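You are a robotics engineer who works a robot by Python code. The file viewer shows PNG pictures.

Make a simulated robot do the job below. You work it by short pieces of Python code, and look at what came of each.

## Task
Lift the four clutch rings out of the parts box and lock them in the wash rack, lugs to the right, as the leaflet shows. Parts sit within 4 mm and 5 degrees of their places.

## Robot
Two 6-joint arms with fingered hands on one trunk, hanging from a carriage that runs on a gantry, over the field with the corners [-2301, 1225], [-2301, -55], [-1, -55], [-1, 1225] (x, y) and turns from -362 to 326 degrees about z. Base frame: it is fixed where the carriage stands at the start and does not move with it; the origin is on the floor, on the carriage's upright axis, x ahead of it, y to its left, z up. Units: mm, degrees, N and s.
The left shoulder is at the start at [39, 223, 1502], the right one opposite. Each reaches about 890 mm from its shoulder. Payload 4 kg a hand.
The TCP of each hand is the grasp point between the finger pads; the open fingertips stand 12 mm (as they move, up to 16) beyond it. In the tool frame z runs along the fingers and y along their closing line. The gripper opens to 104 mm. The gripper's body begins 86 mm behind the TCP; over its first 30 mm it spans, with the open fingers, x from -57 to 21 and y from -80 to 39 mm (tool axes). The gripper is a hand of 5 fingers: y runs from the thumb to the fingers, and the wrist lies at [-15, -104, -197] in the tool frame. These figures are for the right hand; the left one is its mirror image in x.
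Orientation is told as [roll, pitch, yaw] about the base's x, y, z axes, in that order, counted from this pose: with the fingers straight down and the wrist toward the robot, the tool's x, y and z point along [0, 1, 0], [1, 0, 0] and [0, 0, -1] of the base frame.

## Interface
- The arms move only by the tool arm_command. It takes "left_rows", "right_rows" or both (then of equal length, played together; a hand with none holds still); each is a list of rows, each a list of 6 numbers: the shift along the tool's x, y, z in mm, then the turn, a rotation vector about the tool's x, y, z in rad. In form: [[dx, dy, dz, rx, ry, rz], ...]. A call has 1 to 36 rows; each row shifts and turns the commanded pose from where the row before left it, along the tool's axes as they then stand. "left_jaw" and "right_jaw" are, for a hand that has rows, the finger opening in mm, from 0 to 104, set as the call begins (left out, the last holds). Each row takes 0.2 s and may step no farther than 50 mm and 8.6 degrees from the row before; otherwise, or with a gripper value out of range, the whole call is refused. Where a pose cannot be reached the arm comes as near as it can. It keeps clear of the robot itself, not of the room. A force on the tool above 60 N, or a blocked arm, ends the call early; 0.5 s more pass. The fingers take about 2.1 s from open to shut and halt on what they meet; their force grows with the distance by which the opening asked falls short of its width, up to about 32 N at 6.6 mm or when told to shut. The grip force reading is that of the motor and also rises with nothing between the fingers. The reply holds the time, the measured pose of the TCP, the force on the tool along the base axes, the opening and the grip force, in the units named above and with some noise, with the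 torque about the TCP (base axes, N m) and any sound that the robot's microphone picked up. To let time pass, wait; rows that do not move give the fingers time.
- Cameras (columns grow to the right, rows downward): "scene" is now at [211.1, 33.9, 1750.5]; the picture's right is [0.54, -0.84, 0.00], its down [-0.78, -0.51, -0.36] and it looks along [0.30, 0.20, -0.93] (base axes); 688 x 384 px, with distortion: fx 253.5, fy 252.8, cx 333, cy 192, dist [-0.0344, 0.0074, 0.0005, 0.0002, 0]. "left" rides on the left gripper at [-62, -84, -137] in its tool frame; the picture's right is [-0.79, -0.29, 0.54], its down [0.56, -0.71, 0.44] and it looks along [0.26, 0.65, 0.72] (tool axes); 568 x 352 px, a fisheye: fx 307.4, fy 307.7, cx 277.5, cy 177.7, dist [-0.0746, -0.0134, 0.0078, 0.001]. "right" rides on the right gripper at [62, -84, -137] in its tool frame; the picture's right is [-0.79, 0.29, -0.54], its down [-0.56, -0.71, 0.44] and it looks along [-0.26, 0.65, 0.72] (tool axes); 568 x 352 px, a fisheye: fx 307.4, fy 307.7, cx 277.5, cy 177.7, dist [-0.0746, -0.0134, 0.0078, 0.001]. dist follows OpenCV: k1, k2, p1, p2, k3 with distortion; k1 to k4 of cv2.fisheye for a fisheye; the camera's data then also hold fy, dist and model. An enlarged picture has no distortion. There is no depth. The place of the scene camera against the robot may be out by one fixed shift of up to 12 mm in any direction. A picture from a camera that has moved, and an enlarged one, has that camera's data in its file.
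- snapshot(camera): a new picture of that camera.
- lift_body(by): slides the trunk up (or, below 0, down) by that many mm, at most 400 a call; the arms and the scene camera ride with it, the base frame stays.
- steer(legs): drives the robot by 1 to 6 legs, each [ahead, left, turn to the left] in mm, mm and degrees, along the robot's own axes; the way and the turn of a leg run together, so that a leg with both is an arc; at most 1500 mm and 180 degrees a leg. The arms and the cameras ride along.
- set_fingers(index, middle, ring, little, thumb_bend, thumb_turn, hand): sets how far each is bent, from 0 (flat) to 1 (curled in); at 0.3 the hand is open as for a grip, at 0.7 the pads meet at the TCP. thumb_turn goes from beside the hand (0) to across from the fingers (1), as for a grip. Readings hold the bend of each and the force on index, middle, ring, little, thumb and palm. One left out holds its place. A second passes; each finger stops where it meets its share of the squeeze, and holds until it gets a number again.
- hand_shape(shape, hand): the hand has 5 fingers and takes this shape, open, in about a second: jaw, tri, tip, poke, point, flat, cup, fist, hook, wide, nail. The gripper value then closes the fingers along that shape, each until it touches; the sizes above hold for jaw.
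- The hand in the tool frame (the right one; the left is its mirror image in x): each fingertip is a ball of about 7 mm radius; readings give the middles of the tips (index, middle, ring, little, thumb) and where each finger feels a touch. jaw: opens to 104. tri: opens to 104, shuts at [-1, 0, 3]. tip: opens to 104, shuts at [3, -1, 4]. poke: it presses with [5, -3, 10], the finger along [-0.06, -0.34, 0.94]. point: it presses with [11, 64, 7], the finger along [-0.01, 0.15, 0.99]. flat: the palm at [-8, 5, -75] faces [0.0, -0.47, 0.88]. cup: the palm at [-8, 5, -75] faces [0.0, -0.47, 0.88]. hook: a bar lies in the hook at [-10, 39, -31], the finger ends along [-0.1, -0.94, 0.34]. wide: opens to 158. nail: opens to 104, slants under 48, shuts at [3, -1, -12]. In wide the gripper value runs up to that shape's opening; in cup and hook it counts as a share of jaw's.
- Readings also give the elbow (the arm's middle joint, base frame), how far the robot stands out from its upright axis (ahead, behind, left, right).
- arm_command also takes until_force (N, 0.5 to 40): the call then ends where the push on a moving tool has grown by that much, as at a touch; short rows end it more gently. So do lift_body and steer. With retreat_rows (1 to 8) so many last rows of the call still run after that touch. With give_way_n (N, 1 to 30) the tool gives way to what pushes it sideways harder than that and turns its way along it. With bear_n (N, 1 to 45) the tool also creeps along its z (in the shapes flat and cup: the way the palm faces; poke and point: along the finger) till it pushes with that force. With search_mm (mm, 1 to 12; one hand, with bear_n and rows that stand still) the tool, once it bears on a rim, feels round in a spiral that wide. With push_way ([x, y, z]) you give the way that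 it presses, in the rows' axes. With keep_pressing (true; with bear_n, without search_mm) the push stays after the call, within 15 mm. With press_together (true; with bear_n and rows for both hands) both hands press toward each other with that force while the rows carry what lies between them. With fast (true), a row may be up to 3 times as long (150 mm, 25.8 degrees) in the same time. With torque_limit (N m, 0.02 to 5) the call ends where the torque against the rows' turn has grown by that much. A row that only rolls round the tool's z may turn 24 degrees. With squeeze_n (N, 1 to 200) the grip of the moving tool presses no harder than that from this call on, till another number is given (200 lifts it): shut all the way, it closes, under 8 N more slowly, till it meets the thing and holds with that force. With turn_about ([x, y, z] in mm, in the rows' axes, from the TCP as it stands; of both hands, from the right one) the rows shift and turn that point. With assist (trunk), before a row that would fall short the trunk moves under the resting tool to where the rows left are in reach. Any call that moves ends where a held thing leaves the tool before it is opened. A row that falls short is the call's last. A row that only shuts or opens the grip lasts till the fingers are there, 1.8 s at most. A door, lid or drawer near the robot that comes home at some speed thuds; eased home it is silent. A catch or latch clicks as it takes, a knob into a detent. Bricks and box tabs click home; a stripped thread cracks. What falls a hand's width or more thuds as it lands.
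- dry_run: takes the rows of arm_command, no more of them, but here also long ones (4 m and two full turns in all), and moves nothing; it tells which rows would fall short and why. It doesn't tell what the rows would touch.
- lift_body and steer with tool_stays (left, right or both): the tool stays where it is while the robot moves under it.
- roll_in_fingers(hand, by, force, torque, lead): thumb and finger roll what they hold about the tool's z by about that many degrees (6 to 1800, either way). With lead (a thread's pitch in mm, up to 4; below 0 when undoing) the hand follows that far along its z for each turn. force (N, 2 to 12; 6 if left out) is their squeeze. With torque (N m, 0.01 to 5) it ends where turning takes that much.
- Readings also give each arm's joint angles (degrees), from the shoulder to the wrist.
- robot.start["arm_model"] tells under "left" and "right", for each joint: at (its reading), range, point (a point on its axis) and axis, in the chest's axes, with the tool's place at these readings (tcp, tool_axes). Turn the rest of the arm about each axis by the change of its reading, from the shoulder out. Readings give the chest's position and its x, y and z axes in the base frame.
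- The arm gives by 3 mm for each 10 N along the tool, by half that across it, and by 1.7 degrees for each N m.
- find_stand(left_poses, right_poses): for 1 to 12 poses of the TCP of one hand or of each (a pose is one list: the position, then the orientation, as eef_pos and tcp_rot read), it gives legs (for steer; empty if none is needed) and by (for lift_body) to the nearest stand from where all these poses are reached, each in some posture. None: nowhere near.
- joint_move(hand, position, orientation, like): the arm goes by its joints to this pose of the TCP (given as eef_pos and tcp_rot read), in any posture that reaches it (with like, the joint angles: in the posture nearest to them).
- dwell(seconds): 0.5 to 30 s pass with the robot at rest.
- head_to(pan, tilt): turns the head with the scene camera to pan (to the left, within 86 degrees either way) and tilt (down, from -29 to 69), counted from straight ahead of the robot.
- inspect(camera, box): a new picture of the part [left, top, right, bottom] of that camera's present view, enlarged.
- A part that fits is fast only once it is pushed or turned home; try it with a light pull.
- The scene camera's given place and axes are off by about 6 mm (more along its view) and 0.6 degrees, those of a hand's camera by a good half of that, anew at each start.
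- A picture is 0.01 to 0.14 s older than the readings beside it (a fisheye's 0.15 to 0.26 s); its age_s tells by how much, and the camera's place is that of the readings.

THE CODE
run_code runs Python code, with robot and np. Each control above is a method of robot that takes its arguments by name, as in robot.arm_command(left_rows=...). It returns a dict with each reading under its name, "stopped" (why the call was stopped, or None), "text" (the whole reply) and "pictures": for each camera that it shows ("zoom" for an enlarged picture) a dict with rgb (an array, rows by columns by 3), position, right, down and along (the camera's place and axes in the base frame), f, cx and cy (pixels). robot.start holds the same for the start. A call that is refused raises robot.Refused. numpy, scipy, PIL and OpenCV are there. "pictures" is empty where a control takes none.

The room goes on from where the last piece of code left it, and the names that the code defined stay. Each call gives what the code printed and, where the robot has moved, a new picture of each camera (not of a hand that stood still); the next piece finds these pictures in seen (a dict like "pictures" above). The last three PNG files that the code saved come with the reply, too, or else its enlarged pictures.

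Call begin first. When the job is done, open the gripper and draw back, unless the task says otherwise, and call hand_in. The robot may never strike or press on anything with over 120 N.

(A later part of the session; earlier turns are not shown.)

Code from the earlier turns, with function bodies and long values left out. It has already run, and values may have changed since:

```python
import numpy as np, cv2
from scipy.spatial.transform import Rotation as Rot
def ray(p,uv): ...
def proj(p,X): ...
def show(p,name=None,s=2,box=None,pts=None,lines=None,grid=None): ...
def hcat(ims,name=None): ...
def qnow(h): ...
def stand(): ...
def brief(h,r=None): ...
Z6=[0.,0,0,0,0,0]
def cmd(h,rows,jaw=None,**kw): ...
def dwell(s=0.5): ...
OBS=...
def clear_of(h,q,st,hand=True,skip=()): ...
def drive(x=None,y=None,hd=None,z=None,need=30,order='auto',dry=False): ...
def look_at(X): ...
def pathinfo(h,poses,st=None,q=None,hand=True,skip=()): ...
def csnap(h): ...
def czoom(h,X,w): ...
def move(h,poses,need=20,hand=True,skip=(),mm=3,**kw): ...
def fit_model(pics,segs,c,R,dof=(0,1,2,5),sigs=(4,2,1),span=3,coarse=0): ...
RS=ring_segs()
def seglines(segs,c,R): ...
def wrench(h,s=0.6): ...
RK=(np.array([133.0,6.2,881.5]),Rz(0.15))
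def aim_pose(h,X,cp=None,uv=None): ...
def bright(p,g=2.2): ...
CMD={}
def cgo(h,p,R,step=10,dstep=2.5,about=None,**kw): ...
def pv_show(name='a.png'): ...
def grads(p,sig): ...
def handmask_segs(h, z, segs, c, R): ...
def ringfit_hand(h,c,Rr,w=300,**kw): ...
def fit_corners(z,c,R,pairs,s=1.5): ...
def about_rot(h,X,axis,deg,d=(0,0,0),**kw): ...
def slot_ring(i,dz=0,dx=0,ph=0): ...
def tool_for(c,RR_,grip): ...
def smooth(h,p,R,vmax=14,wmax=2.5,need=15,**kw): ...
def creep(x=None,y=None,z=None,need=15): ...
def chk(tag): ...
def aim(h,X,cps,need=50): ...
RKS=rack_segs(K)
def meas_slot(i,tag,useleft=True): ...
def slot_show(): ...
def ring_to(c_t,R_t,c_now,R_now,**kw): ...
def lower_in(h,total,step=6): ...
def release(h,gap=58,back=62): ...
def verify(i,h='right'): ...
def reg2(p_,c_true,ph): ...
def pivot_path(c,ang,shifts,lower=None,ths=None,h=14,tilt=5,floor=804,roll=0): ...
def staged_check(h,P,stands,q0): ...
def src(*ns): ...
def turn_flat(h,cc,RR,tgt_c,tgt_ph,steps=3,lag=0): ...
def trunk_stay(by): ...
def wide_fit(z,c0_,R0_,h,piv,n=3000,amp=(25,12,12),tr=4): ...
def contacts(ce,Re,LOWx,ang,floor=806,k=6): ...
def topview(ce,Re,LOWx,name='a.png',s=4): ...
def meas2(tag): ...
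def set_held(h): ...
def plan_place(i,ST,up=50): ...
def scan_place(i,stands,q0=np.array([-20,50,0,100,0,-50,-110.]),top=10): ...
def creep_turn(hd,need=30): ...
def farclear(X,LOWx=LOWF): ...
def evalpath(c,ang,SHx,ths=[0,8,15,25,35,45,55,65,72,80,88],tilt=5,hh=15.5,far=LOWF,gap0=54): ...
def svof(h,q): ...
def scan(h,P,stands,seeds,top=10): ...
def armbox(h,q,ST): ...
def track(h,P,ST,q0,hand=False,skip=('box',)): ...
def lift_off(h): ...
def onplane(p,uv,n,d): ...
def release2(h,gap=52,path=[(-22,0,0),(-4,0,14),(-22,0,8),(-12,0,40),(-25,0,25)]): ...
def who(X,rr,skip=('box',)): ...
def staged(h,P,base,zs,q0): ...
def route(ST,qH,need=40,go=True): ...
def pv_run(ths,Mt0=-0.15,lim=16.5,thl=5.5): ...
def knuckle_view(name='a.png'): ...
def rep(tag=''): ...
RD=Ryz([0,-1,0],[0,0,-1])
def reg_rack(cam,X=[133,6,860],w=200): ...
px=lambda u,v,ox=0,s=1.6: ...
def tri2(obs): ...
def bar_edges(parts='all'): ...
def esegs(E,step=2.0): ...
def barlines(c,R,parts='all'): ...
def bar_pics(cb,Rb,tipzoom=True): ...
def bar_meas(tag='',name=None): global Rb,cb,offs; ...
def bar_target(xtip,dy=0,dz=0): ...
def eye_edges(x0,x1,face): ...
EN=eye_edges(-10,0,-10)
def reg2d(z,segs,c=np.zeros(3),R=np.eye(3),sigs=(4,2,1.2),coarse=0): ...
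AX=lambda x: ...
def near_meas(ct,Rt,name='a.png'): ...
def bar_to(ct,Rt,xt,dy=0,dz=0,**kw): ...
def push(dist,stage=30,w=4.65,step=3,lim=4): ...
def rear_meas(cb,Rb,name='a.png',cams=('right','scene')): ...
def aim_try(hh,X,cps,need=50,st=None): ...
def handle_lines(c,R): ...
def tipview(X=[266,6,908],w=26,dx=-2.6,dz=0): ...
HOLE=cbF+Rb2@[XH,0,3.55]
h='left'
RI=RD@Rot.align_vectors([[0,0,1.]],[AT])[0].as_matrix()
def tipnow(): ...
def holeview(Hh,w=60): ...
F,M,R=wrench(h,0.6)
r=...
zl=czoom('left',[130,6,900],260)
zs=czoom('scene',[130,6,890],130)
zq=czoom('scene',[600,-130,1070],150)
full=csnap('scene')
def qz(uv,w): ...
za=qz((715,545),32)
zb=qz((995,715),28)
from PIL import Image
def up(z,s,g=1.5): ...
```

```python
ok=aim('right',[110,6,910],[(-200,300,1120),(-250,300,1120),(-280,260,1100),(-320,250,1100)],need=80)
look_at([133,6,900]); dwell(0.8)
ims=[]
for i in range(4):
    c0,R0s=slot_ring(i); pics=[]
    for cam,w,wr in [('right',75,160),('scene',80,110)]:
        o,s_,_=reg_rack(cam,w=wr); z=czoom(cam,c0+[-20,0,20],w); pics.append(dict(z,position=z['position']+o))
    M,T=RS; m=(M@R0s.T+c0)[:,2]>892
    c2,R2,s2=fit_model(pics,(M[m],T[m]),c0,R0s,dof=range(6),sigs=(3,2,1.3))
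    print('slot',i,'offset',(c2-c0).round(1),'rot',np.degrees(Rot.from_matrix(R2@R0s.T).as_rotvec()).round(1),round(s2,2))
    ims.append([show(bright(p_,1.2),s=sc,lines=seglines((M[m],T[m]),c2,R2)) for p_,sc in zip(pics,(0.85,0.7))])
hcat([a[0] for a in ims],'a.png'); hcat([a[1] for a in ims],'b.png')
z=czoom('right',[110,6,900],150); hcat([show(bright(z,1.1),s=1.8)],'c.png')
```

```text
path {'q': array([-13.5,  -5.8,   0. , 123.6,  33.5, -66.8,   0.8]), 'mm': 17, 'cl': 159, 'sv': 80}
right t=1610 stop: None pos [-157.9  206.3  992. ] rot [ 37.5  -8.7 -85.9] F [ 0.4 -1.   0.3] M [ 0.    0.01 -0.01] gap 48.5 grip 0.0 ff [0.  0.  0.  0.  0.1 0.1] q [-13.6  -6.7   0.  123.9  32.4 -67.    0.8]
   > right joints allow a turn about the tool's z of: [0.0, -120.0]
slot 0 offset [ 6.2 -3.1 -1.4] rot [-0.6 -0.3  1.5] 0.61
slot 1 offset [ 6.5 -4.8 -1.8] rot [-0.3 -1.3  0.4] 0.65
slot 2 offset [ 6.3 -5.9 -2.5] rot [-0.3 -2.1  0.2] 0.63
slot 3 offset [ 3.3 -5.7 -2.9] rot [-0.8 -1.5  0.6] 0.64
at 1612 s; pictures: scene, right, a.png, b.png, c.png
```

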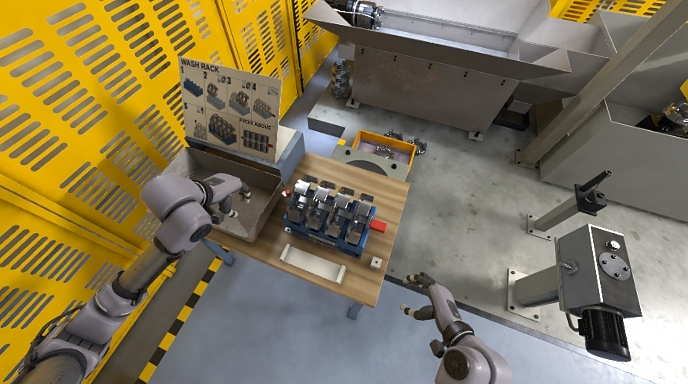

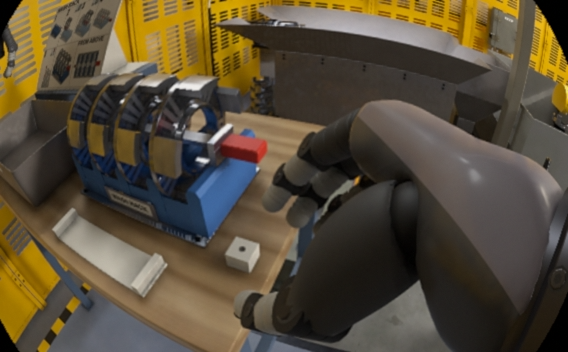

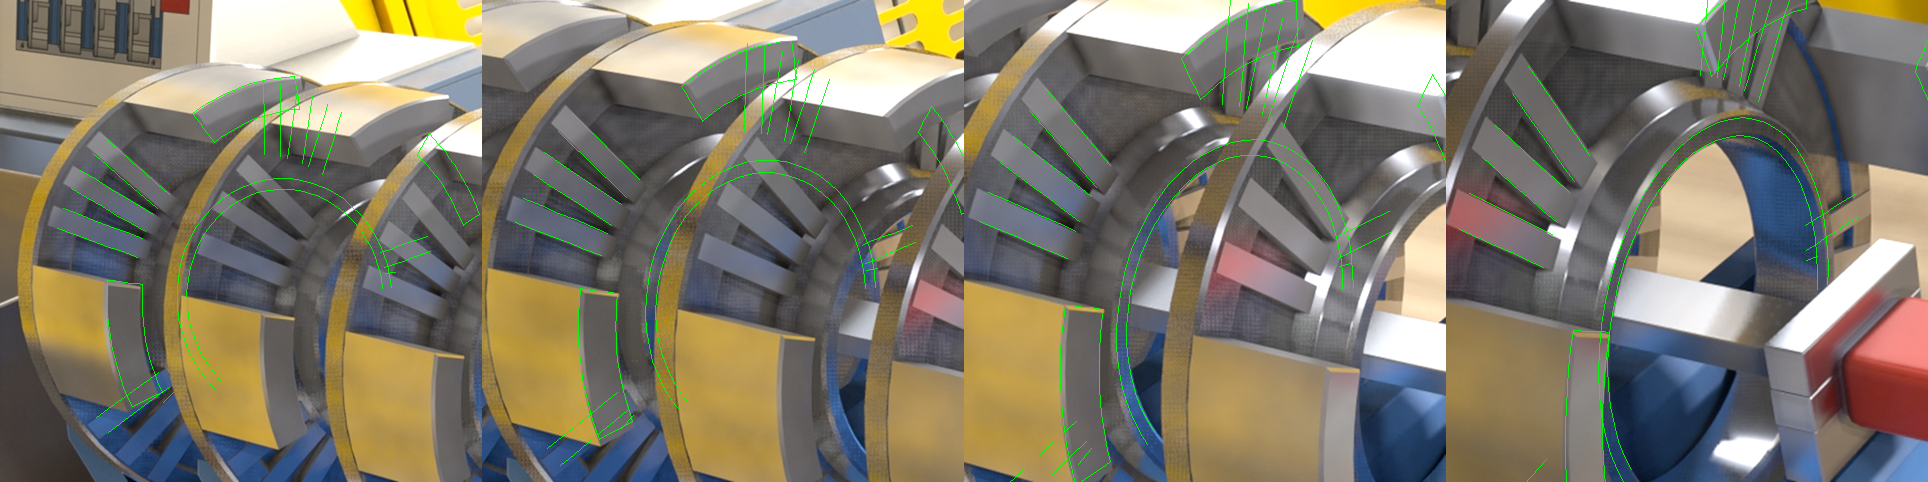

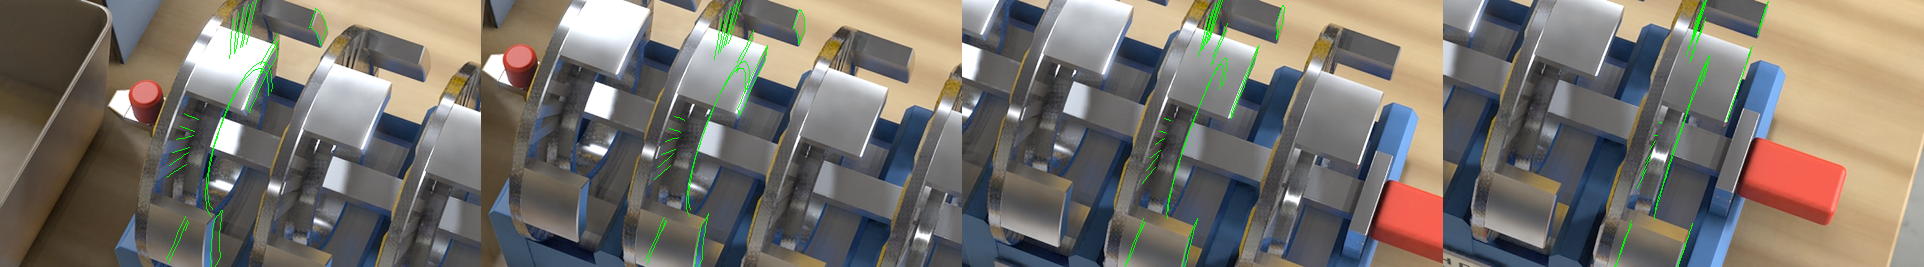

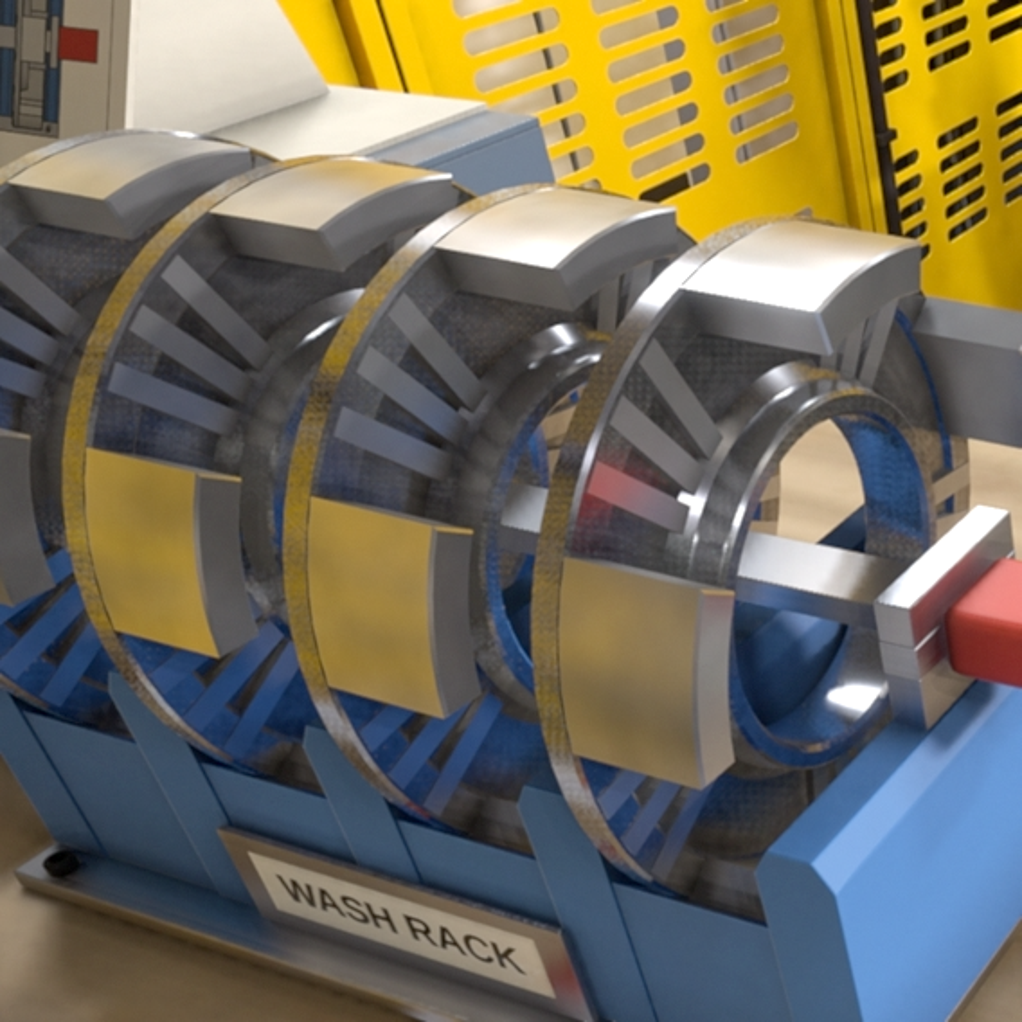

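```python
ims=[]
for cam,wr in [('right',160),('right',240),('scene',110),('scene',150)]:
    o,s_,z=reg_rack(cam,w=wr); print(cam,wr,o.round(1),round(s_,2))
    zc=dict(z,position=z['position']+o)
    ims.append(show(bright(zc,1.2),s=1.6 if cam=='right' else 1.38,lines=seglines(RKS,*RK)+list(EN)))
hcat(ims[:2],'a.png'); hcat(ims[2:],'b.png')
```

```text
right 160 [-1.1 -0.7 -0.2] 0.58
right 240 [ 0.1 -1.9 -1.3] 0.62
scene 110 [-3.3  5.7  6.4] 0.5
scene 150 [5.1 4.1 3.3] 0.52
at 1612 s; pictures: a.png, b.png
```

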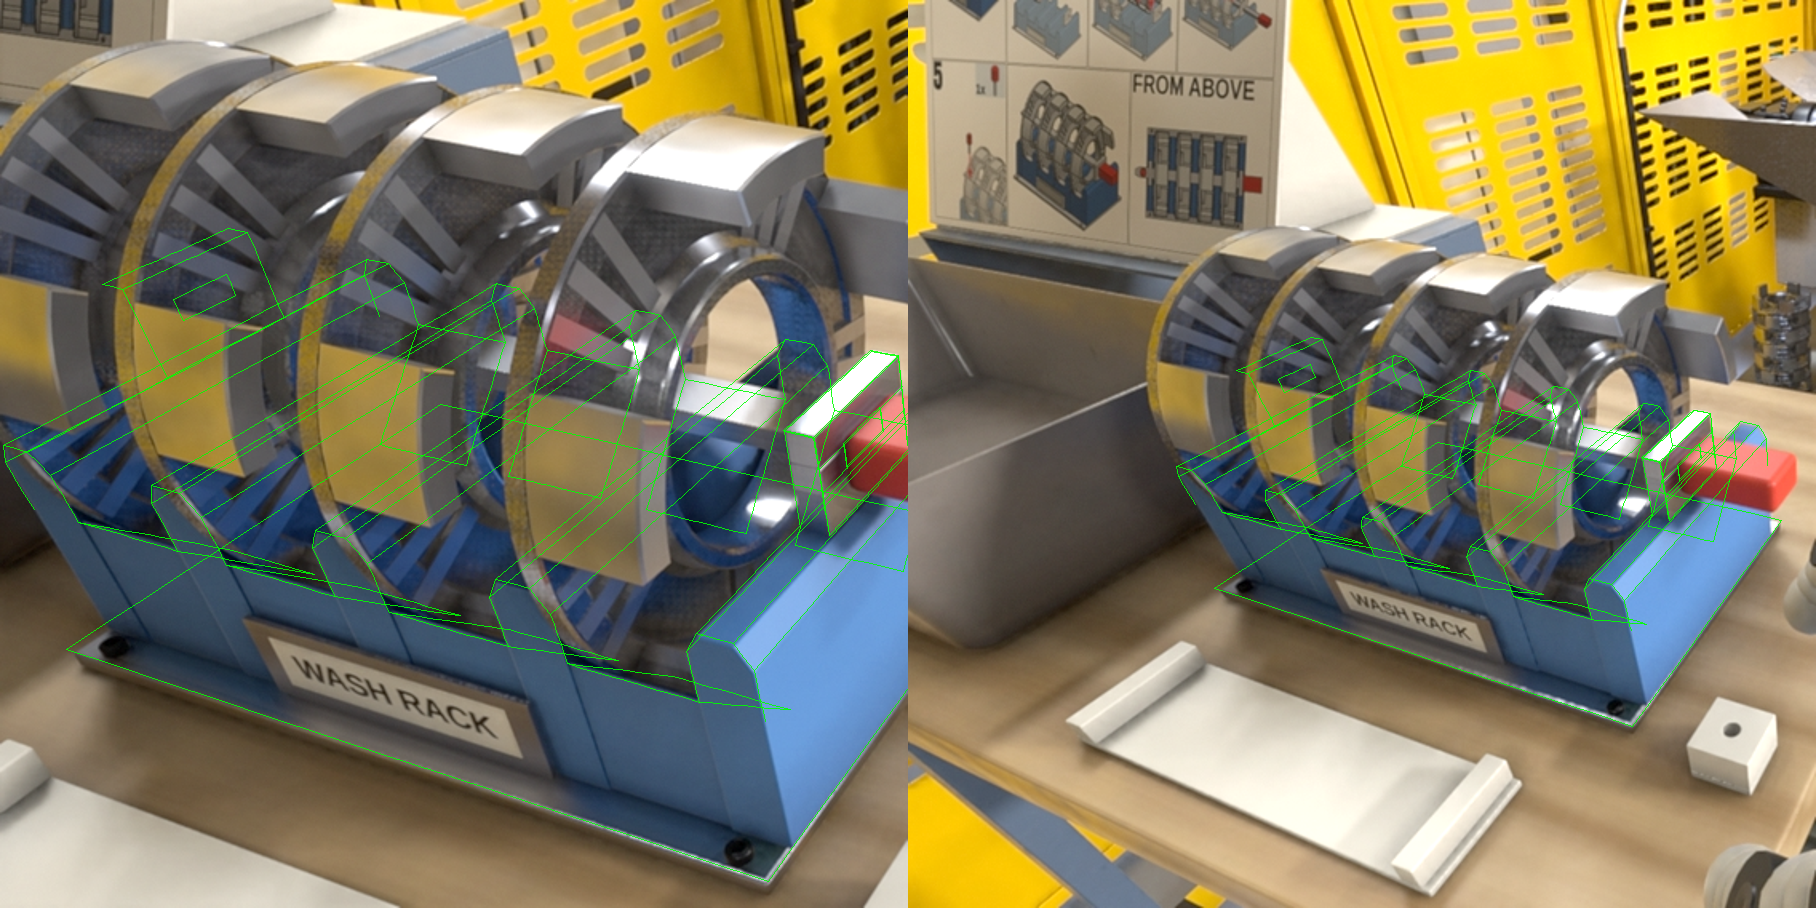

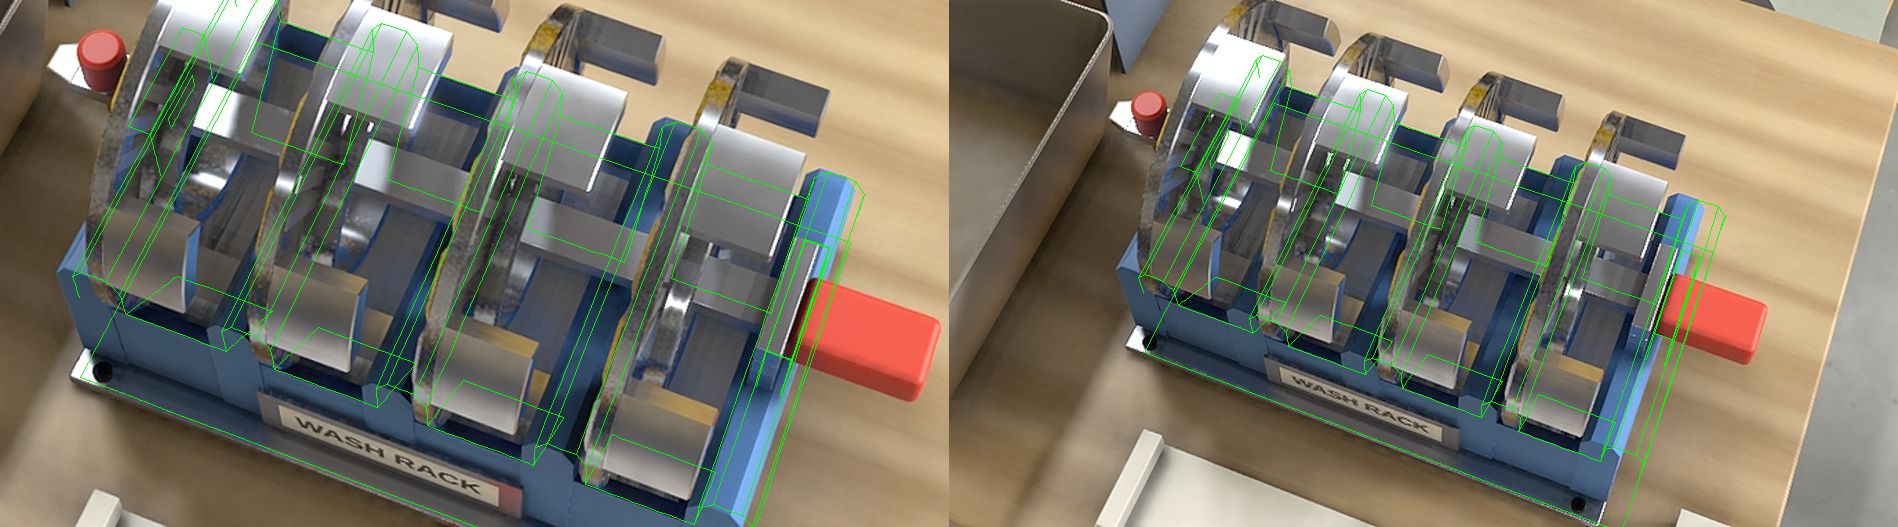

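```python
z=czoom('scene',[133,6,860],130)
z2,oS2,s_=reg2d(z,RKS,RK[0],RK[1],sigs=(3,2,1.2),coarse=12); print(oS2.round(1),round(s_,2))
ck,Rk,sk=fit_model([z2],RKS,*RK,dof=(0,1,2),sigs=(1.5,1.2)); oS2=oS2+RK[0]-ck; print(oS2.round(1),round(sk,2))
hcat([show(bright(dict(z,position=z['position']+oS2),1.2),s=2.0,lines=seglines(RKS,*RK)+list(EN))],'c.png')
oR,_,_=reg_rack('right',w=200); print(oR.round(1))
ims=[]
for i in range(4):
    c0,R0s=slot_ring(i); pics=[]
    for cam,w,o in [('right',95,oR),('scene',90,oS2)]:
        z=czoom(cam,c0+[-20,0,20],w); pics.append(dict(z,position=z['position']+o))
    M,T=RS; m=(M@R0s.T+c0)[:,2]>892
    c2,R2,s2=fit_model(pics,(M[m],T[m]),c0,R0s,dof=range(6),sigs=(3,2,1.3))
    print('slot',i,'offset',(c2-c0).round(1),'rot',np.degrees(Rot.from_matrix(R2@R0s.T).as_rotvec()).round(1),round(s2,2))
    ims.append([show(bright(p_,1.2),s=sc,lines=seglines((M[m],T[m]),c2,R2)) for p_,sc in zip(pics,(0.85,0.7))])
hcat([a[0] for a in ims],'a.png'); hcat([a[1] for a in ims],'b.png')
```

```text
[-7.5  1.6 -2.1] 0.69
[-7.4  1.4 -2.6] 0.69
[ 0.1 -1.7 -1.3]
slot 0 offset [-0.5 -0.9  0.1] rot [-0.6 -0.5 -0.2] 0.72
slot 1 offset [-0.8 -0.3  0.3] rot [-0.1 -0.5  0.6] 0.73
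slot 2 offset [-0.4 -1.5  1.5] rot [-1.3 -2.3 -0.3] 0.73
slot 3 offset [-2.7  0.7  1. ] rot [-0.8 -1.4  0.3] 0.81
at 1612 s; pictures: c.png, a.png, b.png
```

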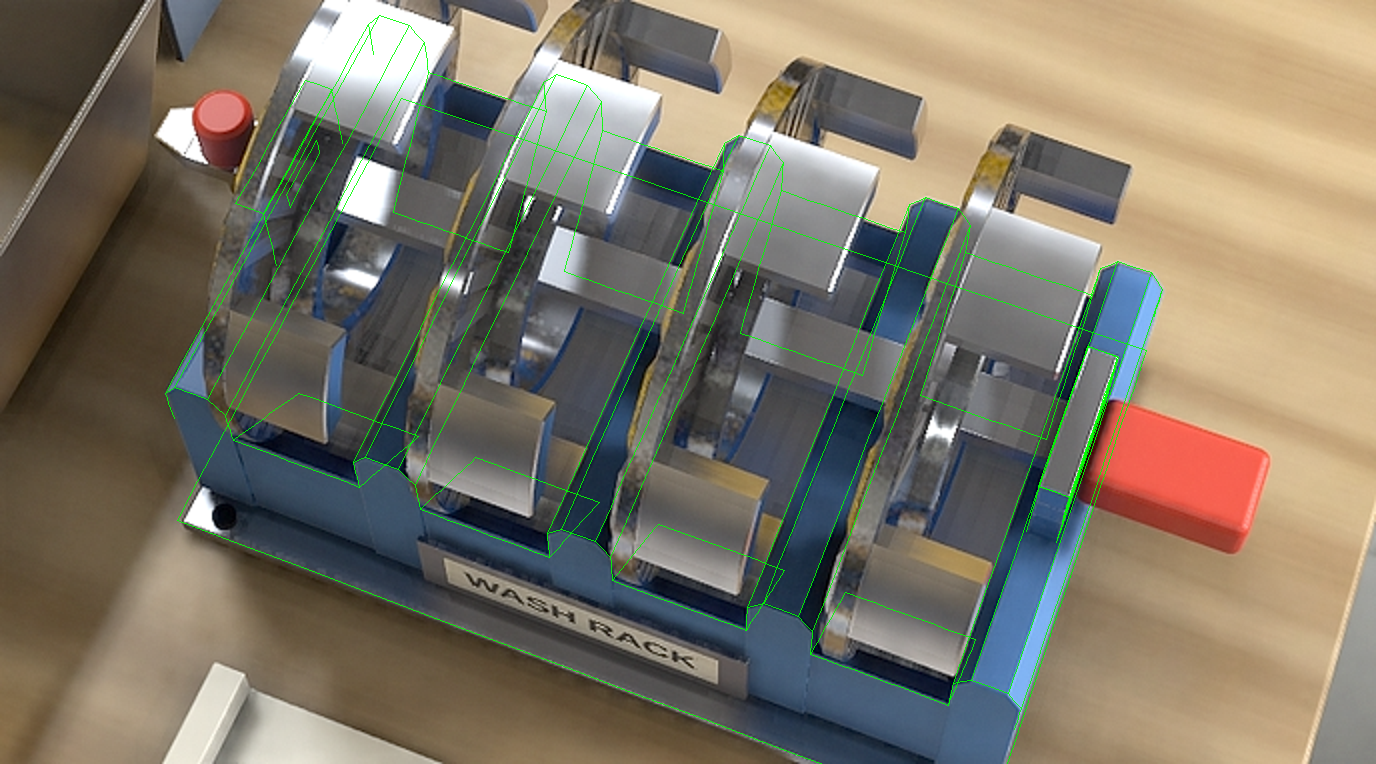

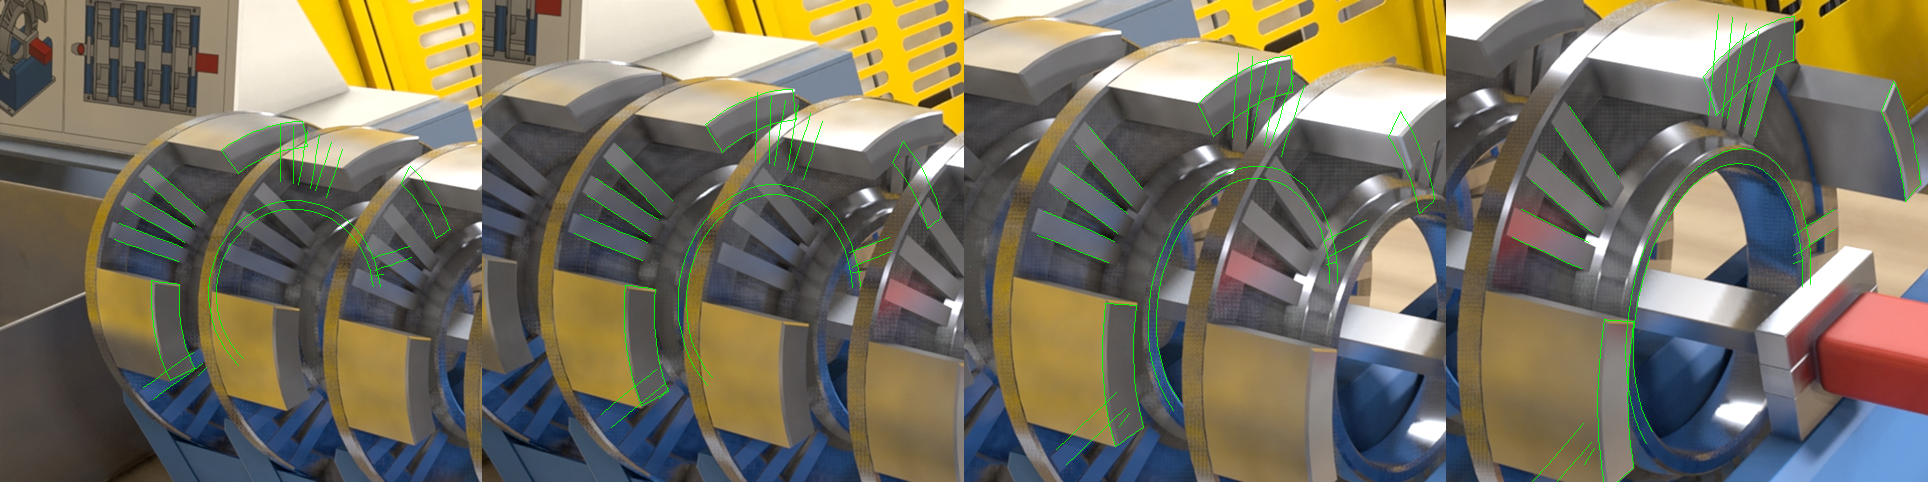

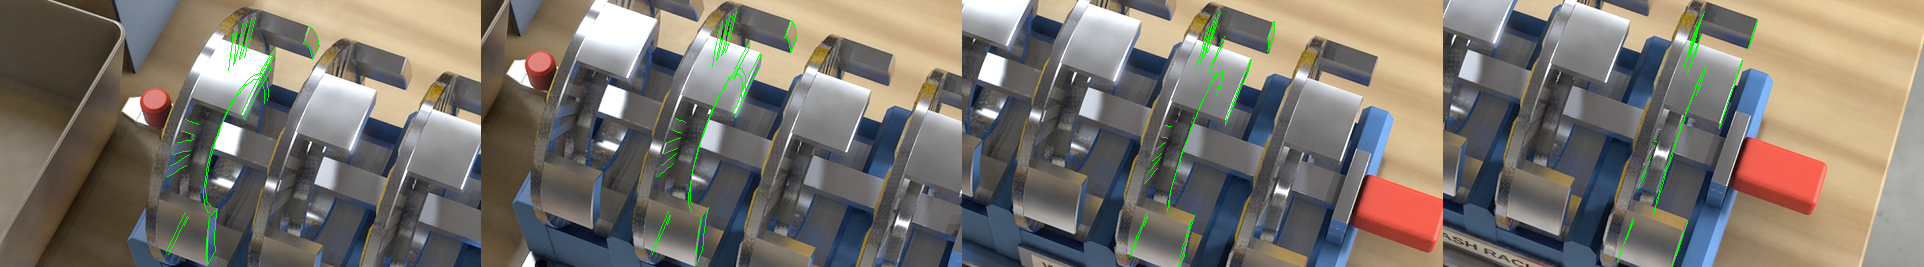

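```python
X=np.array([90,6,900.])
best=None
for cp in [(110,330,1060),(110,360,1100),(140,330,1080),(140,300,1120),(110,300,1150),(170,330,1080)]:
    for uv in [(408,130),(360,80),(450,150)]:
        pr,Rr_=aim_pose('left',X,cp,uv); inf=pathinfo('left',[(pr,Rr_)]); print(cp,uv,pr.round(0),inf)
```

```text
(110, 330, 1060) (408, 130) [194. 195. 980.] {'q': array([-23.1, -14. ,   0. , 118.9, -16.4, -30. ,   3.8]), 'mm': 9, 'cl': 39, 'sv': 52}
(110, 330, 1060) (360, 80) [188. 213. 951.] {'q': array([-20.6, -13.5,   0. , 119.6, -12.6, -45.6,  -1.1]), 'mm': 9, 'cl': 34, 'sv': 51}
(110, 330, 1060) (450, 150) [209. 195. 998.] {'q': array([-25.3, -12.9,   0. , 115. , -37.9, -18.8,  27.7]), 'mm': 10, 'cl': 53, 'sv': 21}
(110, 360, 1100) (408, 130) [ 196.  230. 1013.] {'q': array([-26.8, -18.7,   0. , 130.5, -12.9, -39.8,  -5.8]), 'mm': 4, 'cl': 72, 'sv': 48}
(110, 360, 1100) (360, 80) [189. 249. 985.] {'q': array([-23.9, -17.6,   0. , 130.2, -12.7, -55.2,  -7.1]), 'mm': 5, 'cl': 63, 'sv': 48}
(110, 360, 1100) (450, 150) [ 210.  229. 1032.] {'q': array([-29.2, -20.1,   0. , 129.1, -21.3, -28.5,   2.3]), 'mm': 3, 'cl': 84, 'sv': 47}
(140, 330, 1080) (408, 130) [212. 195. 989.] {'q': array([-22. ,  -5.4,   0. , 123.1,  -6.2, -38.9,   3.9]), 'mm': 14, 'cl': 38, 'sv': 50}
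(140, 330, 1080) (360, 80) [205. 213. 962.] {'q': array([-19.3,  -4.8,   0. , 123.3,  -3.1, -54.2,  -0.4]), 'mm': 14, 'cl': 35, 'sv': 50}
(140, 330, 1080) (450, 150) [ 227.  193. 1007.] {'q': array([-24.1,  -6.3,   0. , 121.3, -18.1, -28.7,  15.5]), 'mm': 13, 'cl': 52, 'sv': 51}
(140, 300, 1120) (408, 130) [ 212.  177. 1013.] {'q': array([-13.6,  -5.8,   0. , 125.7,  -6.4, -57.4,   1.2]), 'mm': 14, 'cl': 31, 'sv': 52}
(140, 300, 1120) (360, 80) [206. 199. 989.] {'q': array([-10.6,  -5.1,   0. , 124.8,  -4.2, -71.8,  -1.5]), 'mm': 15, 'cl': 27, 'sv': 51}
(140, 300, 1120) (450, 150) [ 226.  172. 1032.] {'q': array([-15.8,  -7.3,   0. , 125.7, -13.7, -48.1,   6.3]), 'mm': 14, 'cl': 48, 'sv': 53}
(110, 300, 1150) (408, 130) [ 195.  187. 1042.] {'q': array([-10.3, -18.1,   0. , 129.3, -17.8, -65.5,  -7. ]), 'mm': 5, 'cl': 58, 'sv': 51}
(110, 300, 1150) (360, 80) [ 189.  211. 1018.] {'q': array([ -7.4, -16.5,   0. , 127.7, -17.2, -79.7,  -7.5]), 'mm': 6, 'cl': 48, 'sv': 50}
(110, 300, 1150) (450, 150) [ 209.  182. 1061.] {'q': array([-12.6, -20.3,   0. , 129.8, -23.1, -55.4,  -4.8]), 'mm': 3, 'cl': 77, 'sv': 50}
(170, 330, 1080) (408, 130) [229. 191. 985.] {'q': array([-22.2,   4.5,   0. , 122.4,   2.6, -38.3,   7.9]), 'mm': 14, 'cl': 32, 'sv': 51}
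(170, 330, 1080) (360, 80) [222. 210. 960.] {'q': array([-19.5,   4.9,   0. , 122.9,   6.8, -53.5,   2.5]), 'mm': 15, 'cl': 32, 'sv': 50}
(170, 330, 1080) (450, 150) [ 244.  188. 1002.] {'q': array([-24.2,   3.3,   0. , 120.7, -10. , -28.8,  19.9]), 'mm': 14, 'cl': 44, 'sv': 50}
at 1612 s; pictures: none, as the robot has not moved
```

```python
pr,Rr_=aim_pose('left',X,(165,360,1110),(450,150)); move('left',[(pr,Rr_)],need=55); dwell(0.8)
def regw(cam,w,coarse=5):
    z=czoom(cam,[133,6,860],w); S=handmask_segs(cam,z,RKS,*RK) if cam!='scene' else RKS
    z2,o,s_=reg2d(z,S,RK[0],RK[1],sigs=(3,2,1.2),coarse=coarse); ck,Rk,sk=fit_model([z2],S,*RK,dof=(0,1,2),sigs=(1.5,1.2)); o=o+RK[0]-ck
    print(cam,o.round(1),round(sk,2)); return o,dict(z,position=z['position']+o)
oLf,zL=regw('left',190); oRf,zR=regw('right',200); oSf,zS=regw('scene',130,12)
hcat([show(bright(zL,1.2),s=1.9,lines=seglines(RKS,*RK)+list(EN))],'c.png')
ims=[]
for i in range(4):
    c0,R0s=slot_ring(i); pics=[]
    for cam,w,o in [('left',95,oLf),('right',95,oRf),('scene',90,oSf)]:
        z=czoom(cam,c0+[-20,0,20],w); pics.append(dict(z,position=z['position']+o))
    M,T=RS; m=(M@R0s.T+c0)[:,2]>892
    for nm,pp in (('all',pics),('left+scene',[pics[0],pics[2]])):
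        c2,R2,s2=fit_model(pp,(M[m],T[m]),c0,R0s,dof=range(6),sigs=(3,2,1.3))
        print('slot',i,nm,'offset',(c2-c0).round(1),'rot',np.degrees(Rot.from_matrix(R2@R0s.T).as_rotvec()).round(1),round(s2,2))
    ims.append(show(bright(pics[0],1.2),s=0.85,lines=seglines((M[m],T[m]),c2,R2)))
hcat(ims,'a.png')
```

```text
path {'q': array([-29.2,   1.6,   0. , 129.8, -11.7, -34.4,  17.9]), 'mm': 10, 'cl': 83, 'sv': 46}
left t=1614 stop: None pos [ 245.5  221.2 1031.6] rot [ -3.9 -30.1 -79.9] F [0.5 0.3 0.3] M [ 0.01 -0.01 -0.02] gap 31.5 grip 0.1 ff [0.  0.1 0.  0.  0.1 0. ] q [-29.2   1.9   0.  130.2 -11.6 -34.7  18. ]
   > left joints allow a turn about the tool's z of: [140.0, -20.0]
left [-1.6  1.5  0.3] 0.56
right [-0.6 -1.  -0.8] 0.61
scene [-7.5  1.4 -2.5] 0.69
slot 0 all offset [-0.1 -0.3  0.3] rot [-0.3 -0.8  0.3] 0.67
slot 0 left+scene offset [ 0.3 -2.1 -1.3] rot [-1.1 -0.6  0.2] 0.7
slot 1 all offset [-0.8  0.1  0.4] rot [ 0.  -0.5  0.9] 0.71
slot 1 left+scene offset [-0.9 -0.6 -0.3] rot [-0.2 -0.3  0.8] 0.71
slot 2 all offset [-1.2  0.   0.9] rot [-0.2 -1.3  0.3] 0.67
slot 2 left+scene offset [-1.1 -0.9  0.7] rot [-0.3 -1.7  0.4] 0.65
slot 3 all offset [-2.4  0.4  1.2] rot [-0.8 -1.4  0.3] 0.75
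slot 3 left+scene offset [-2.3 -0.3  0.9] rot [-0.7 -1.7  0.6] 0.71
at 1615 s; pictures: scene, left, c.png, a.png
```

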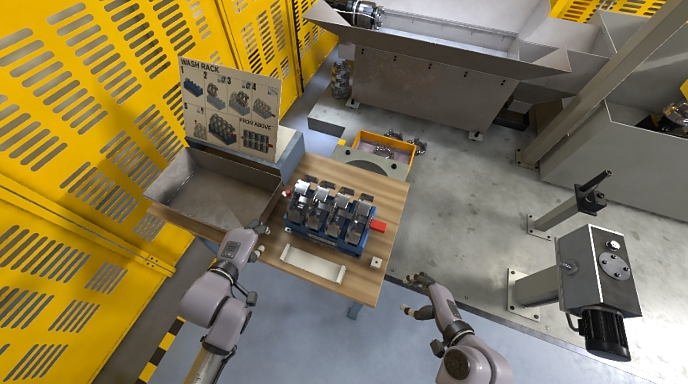

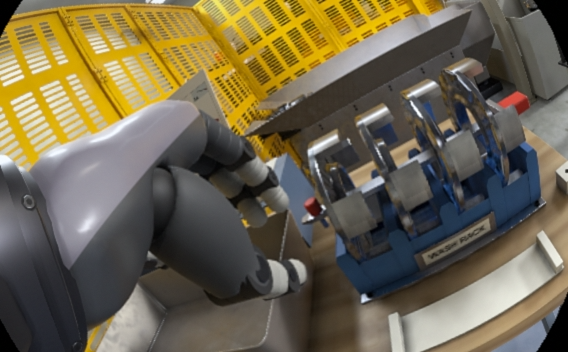

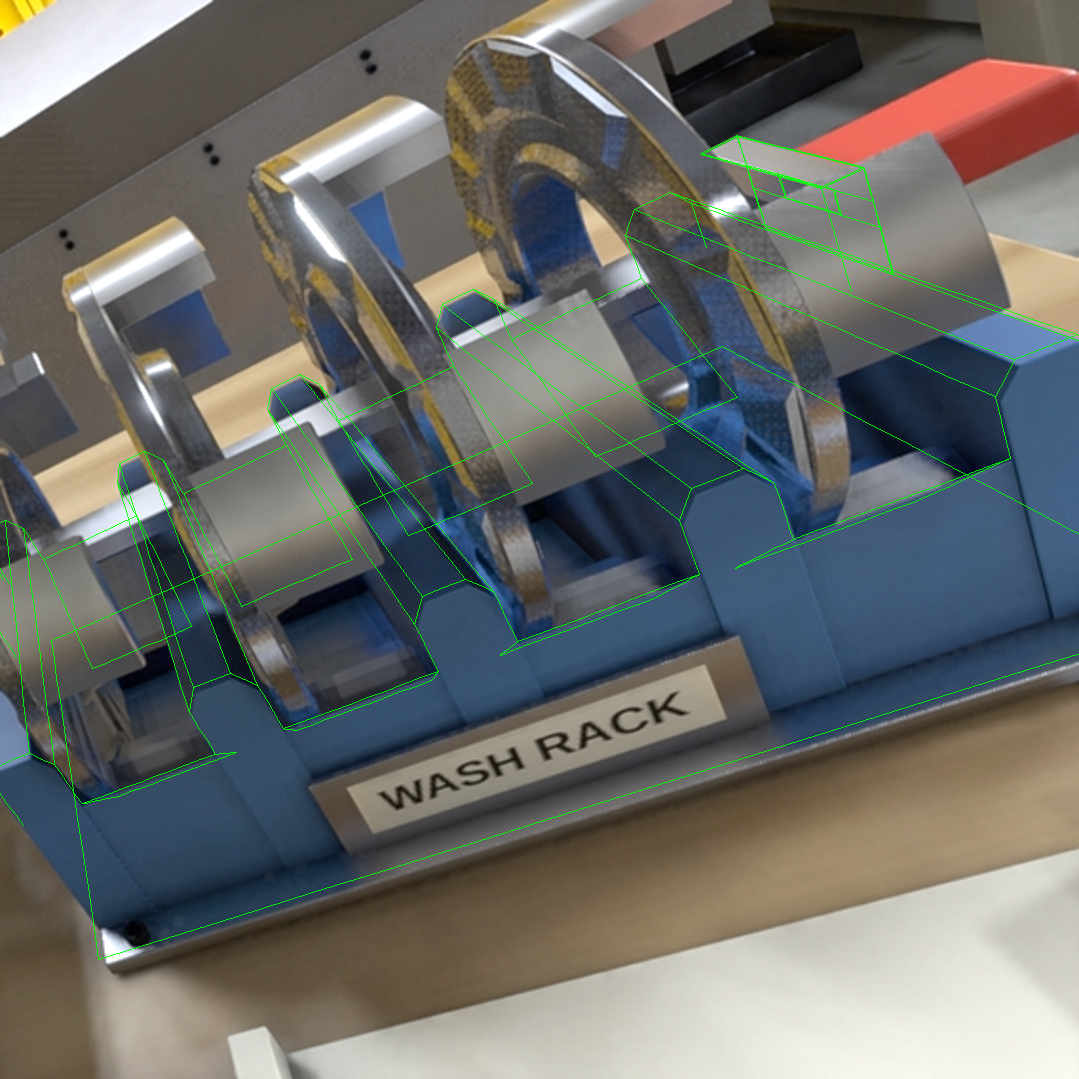

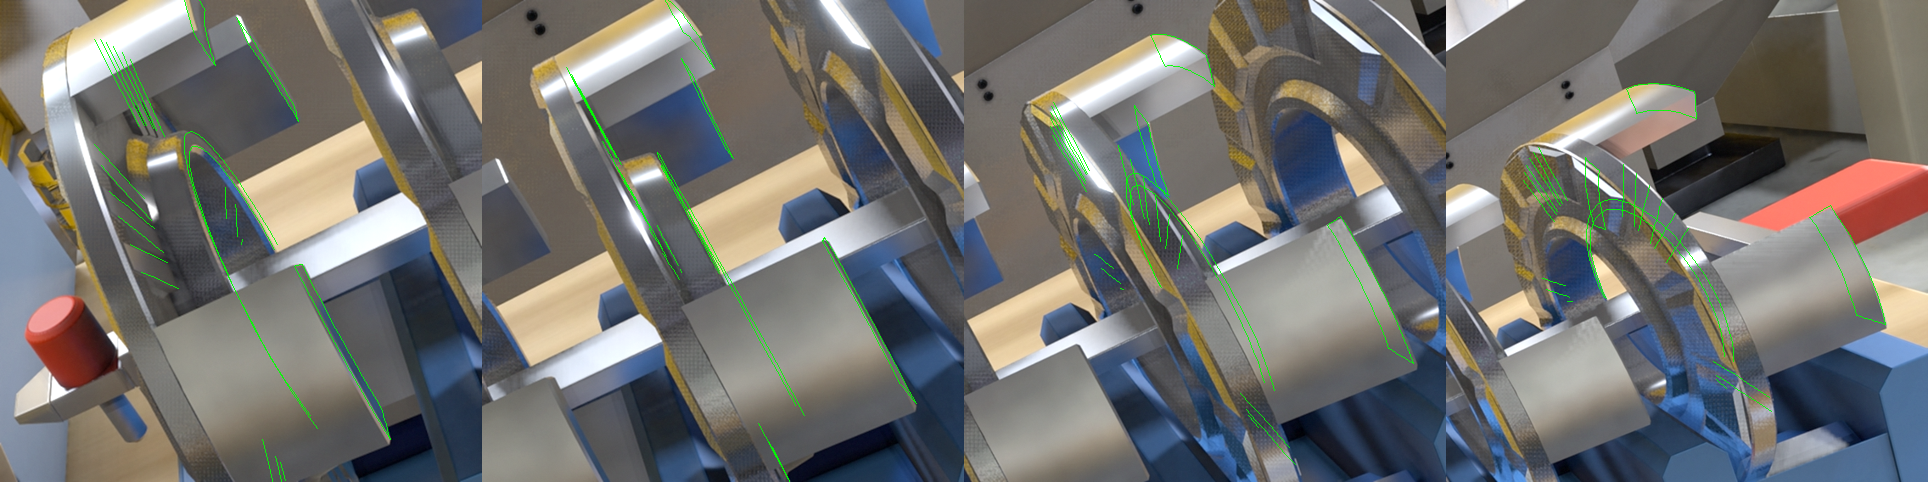

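```python
drive(-60,745,None,None,need=50)
for hh in ('left','right'): cmd(hh,[Z6]*8,jaw=90)
look_at([200,30,880]); dwell(2.0); brief('left'); brief('right')
print([round(clear_of(hh,qnow(hh),stand())) for hh in ('left','right')])
z=czoom('scene',[130,20,890],150); z2=czoom('scene',[560,80,850],170)
hcat([show(bright(z,1.1),s=1.4),show(bright(z2,1.1),s=1.4)],'a.png')
zl=czoom('left',[285,6,905],45); zr=czoom('right',[-20,6,905],60)
hcat([show(bright(zl,1.2),s=1.4),show(bright(zr,1.1),s=1.4)],'b.png')
```

```text
drive clearance 89
stand [ -60.6   744.6   -90.36 1420.8 ]
left t=1626 stop: None pos [ 233.9  346.5 1031.6] rot [ -4.2 -29.9 -79.8] F [ 0.  -0.6  0.5] M [-0.01  0.01  0.  ] gap 91.8 grip 0.1 ff [0.  0.1 0.  0.  0.1 0. ] q [-29.1   2.3   0.  130.1 -11.4 -34.8  18.3]
right t=1626 stop: None pos [-169.4  330.2  992.4] rot [ 37.7  -8.7 -85.5] F [ 0.2 -0.1  0.2] M [-0.05  0.   -0.02] gap 88.4 grip 0.0 ff [0.  0.  0.  0.1 0.  0. ] q [-13.2  -6.4   0.  123.6  33.  -67.3   0.7]
[176, 185]
at 1626 s; pictures: scene, right, left, a.png, b.png
```

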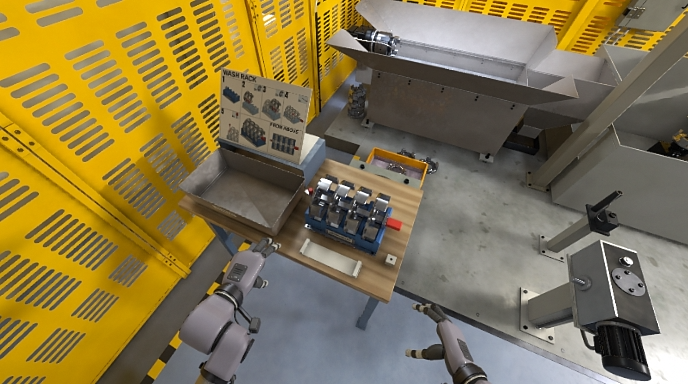

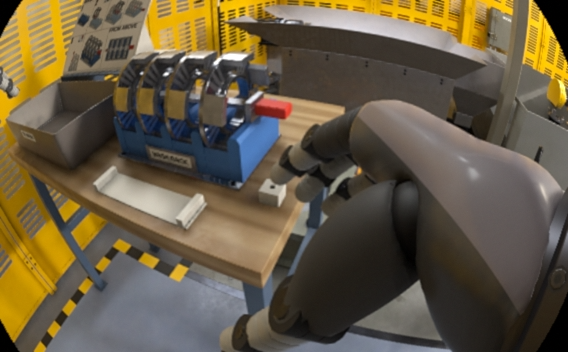

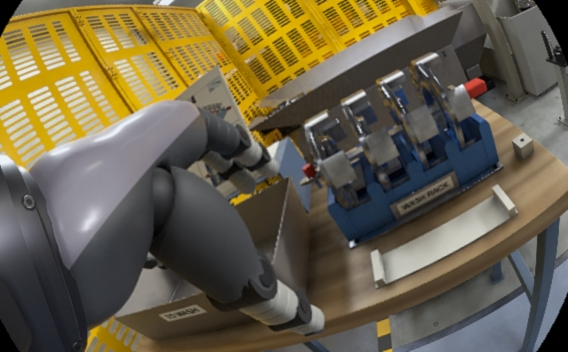

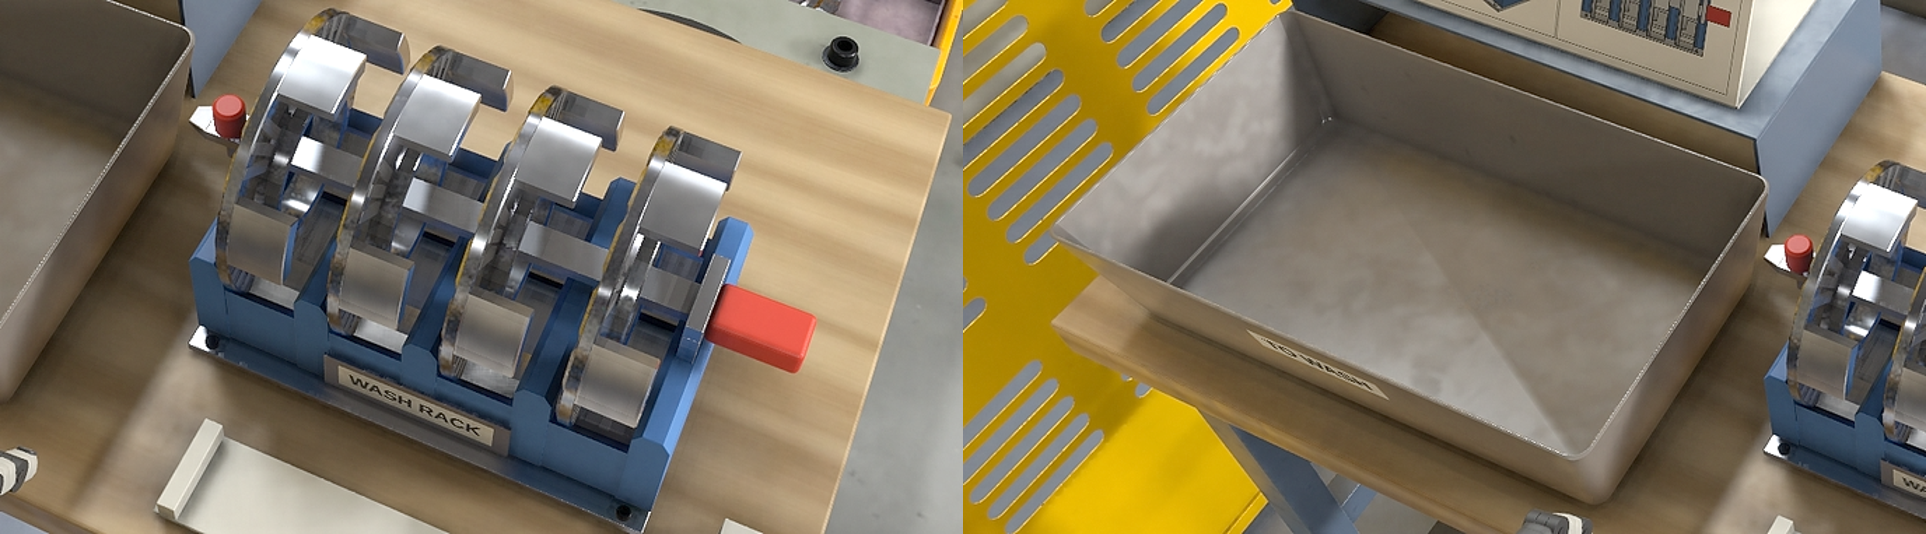

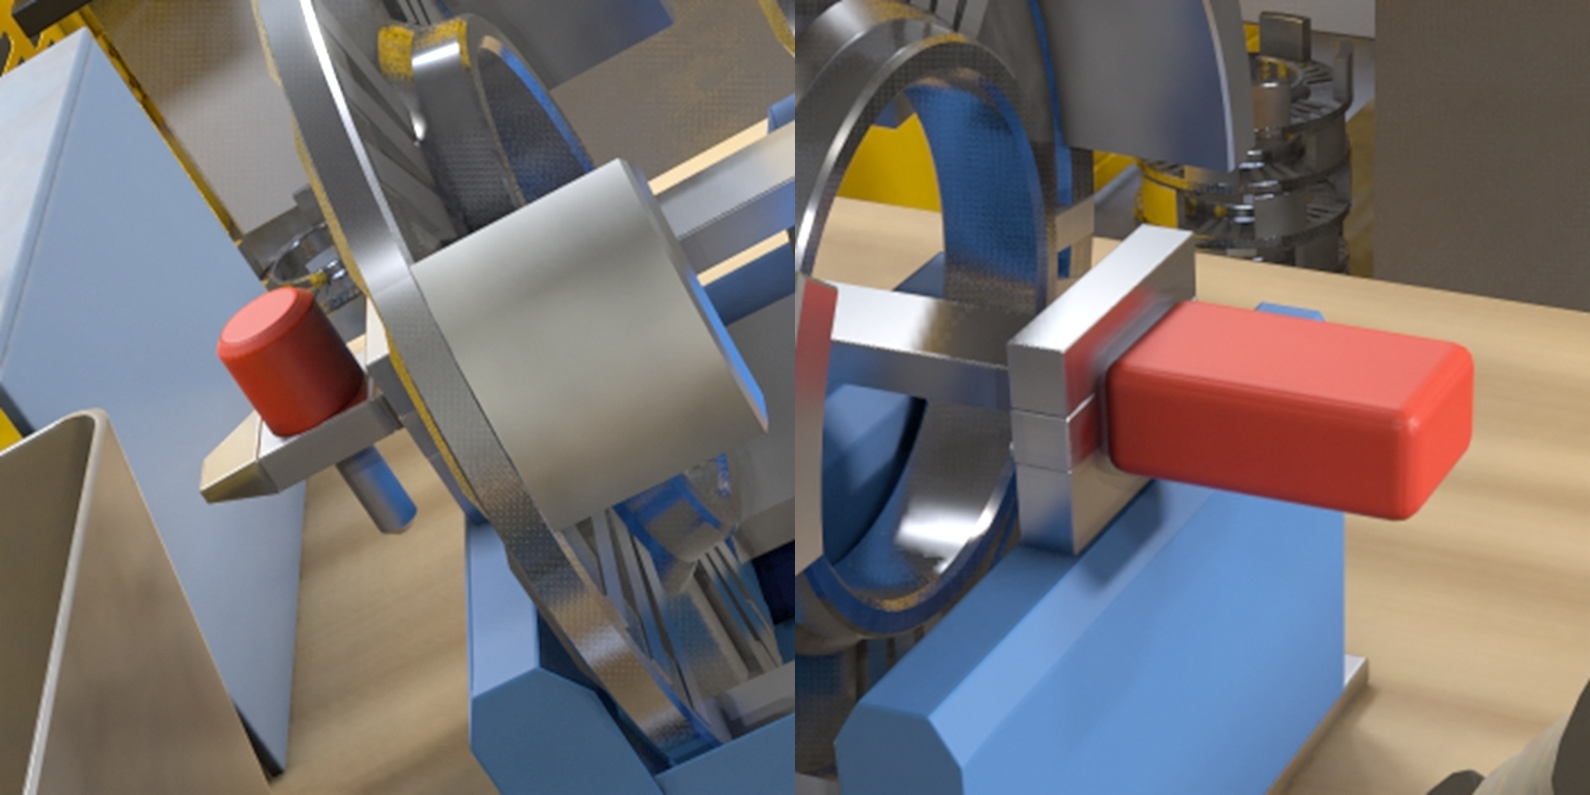

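Request:
hand_in()

```text
Handed in.
```

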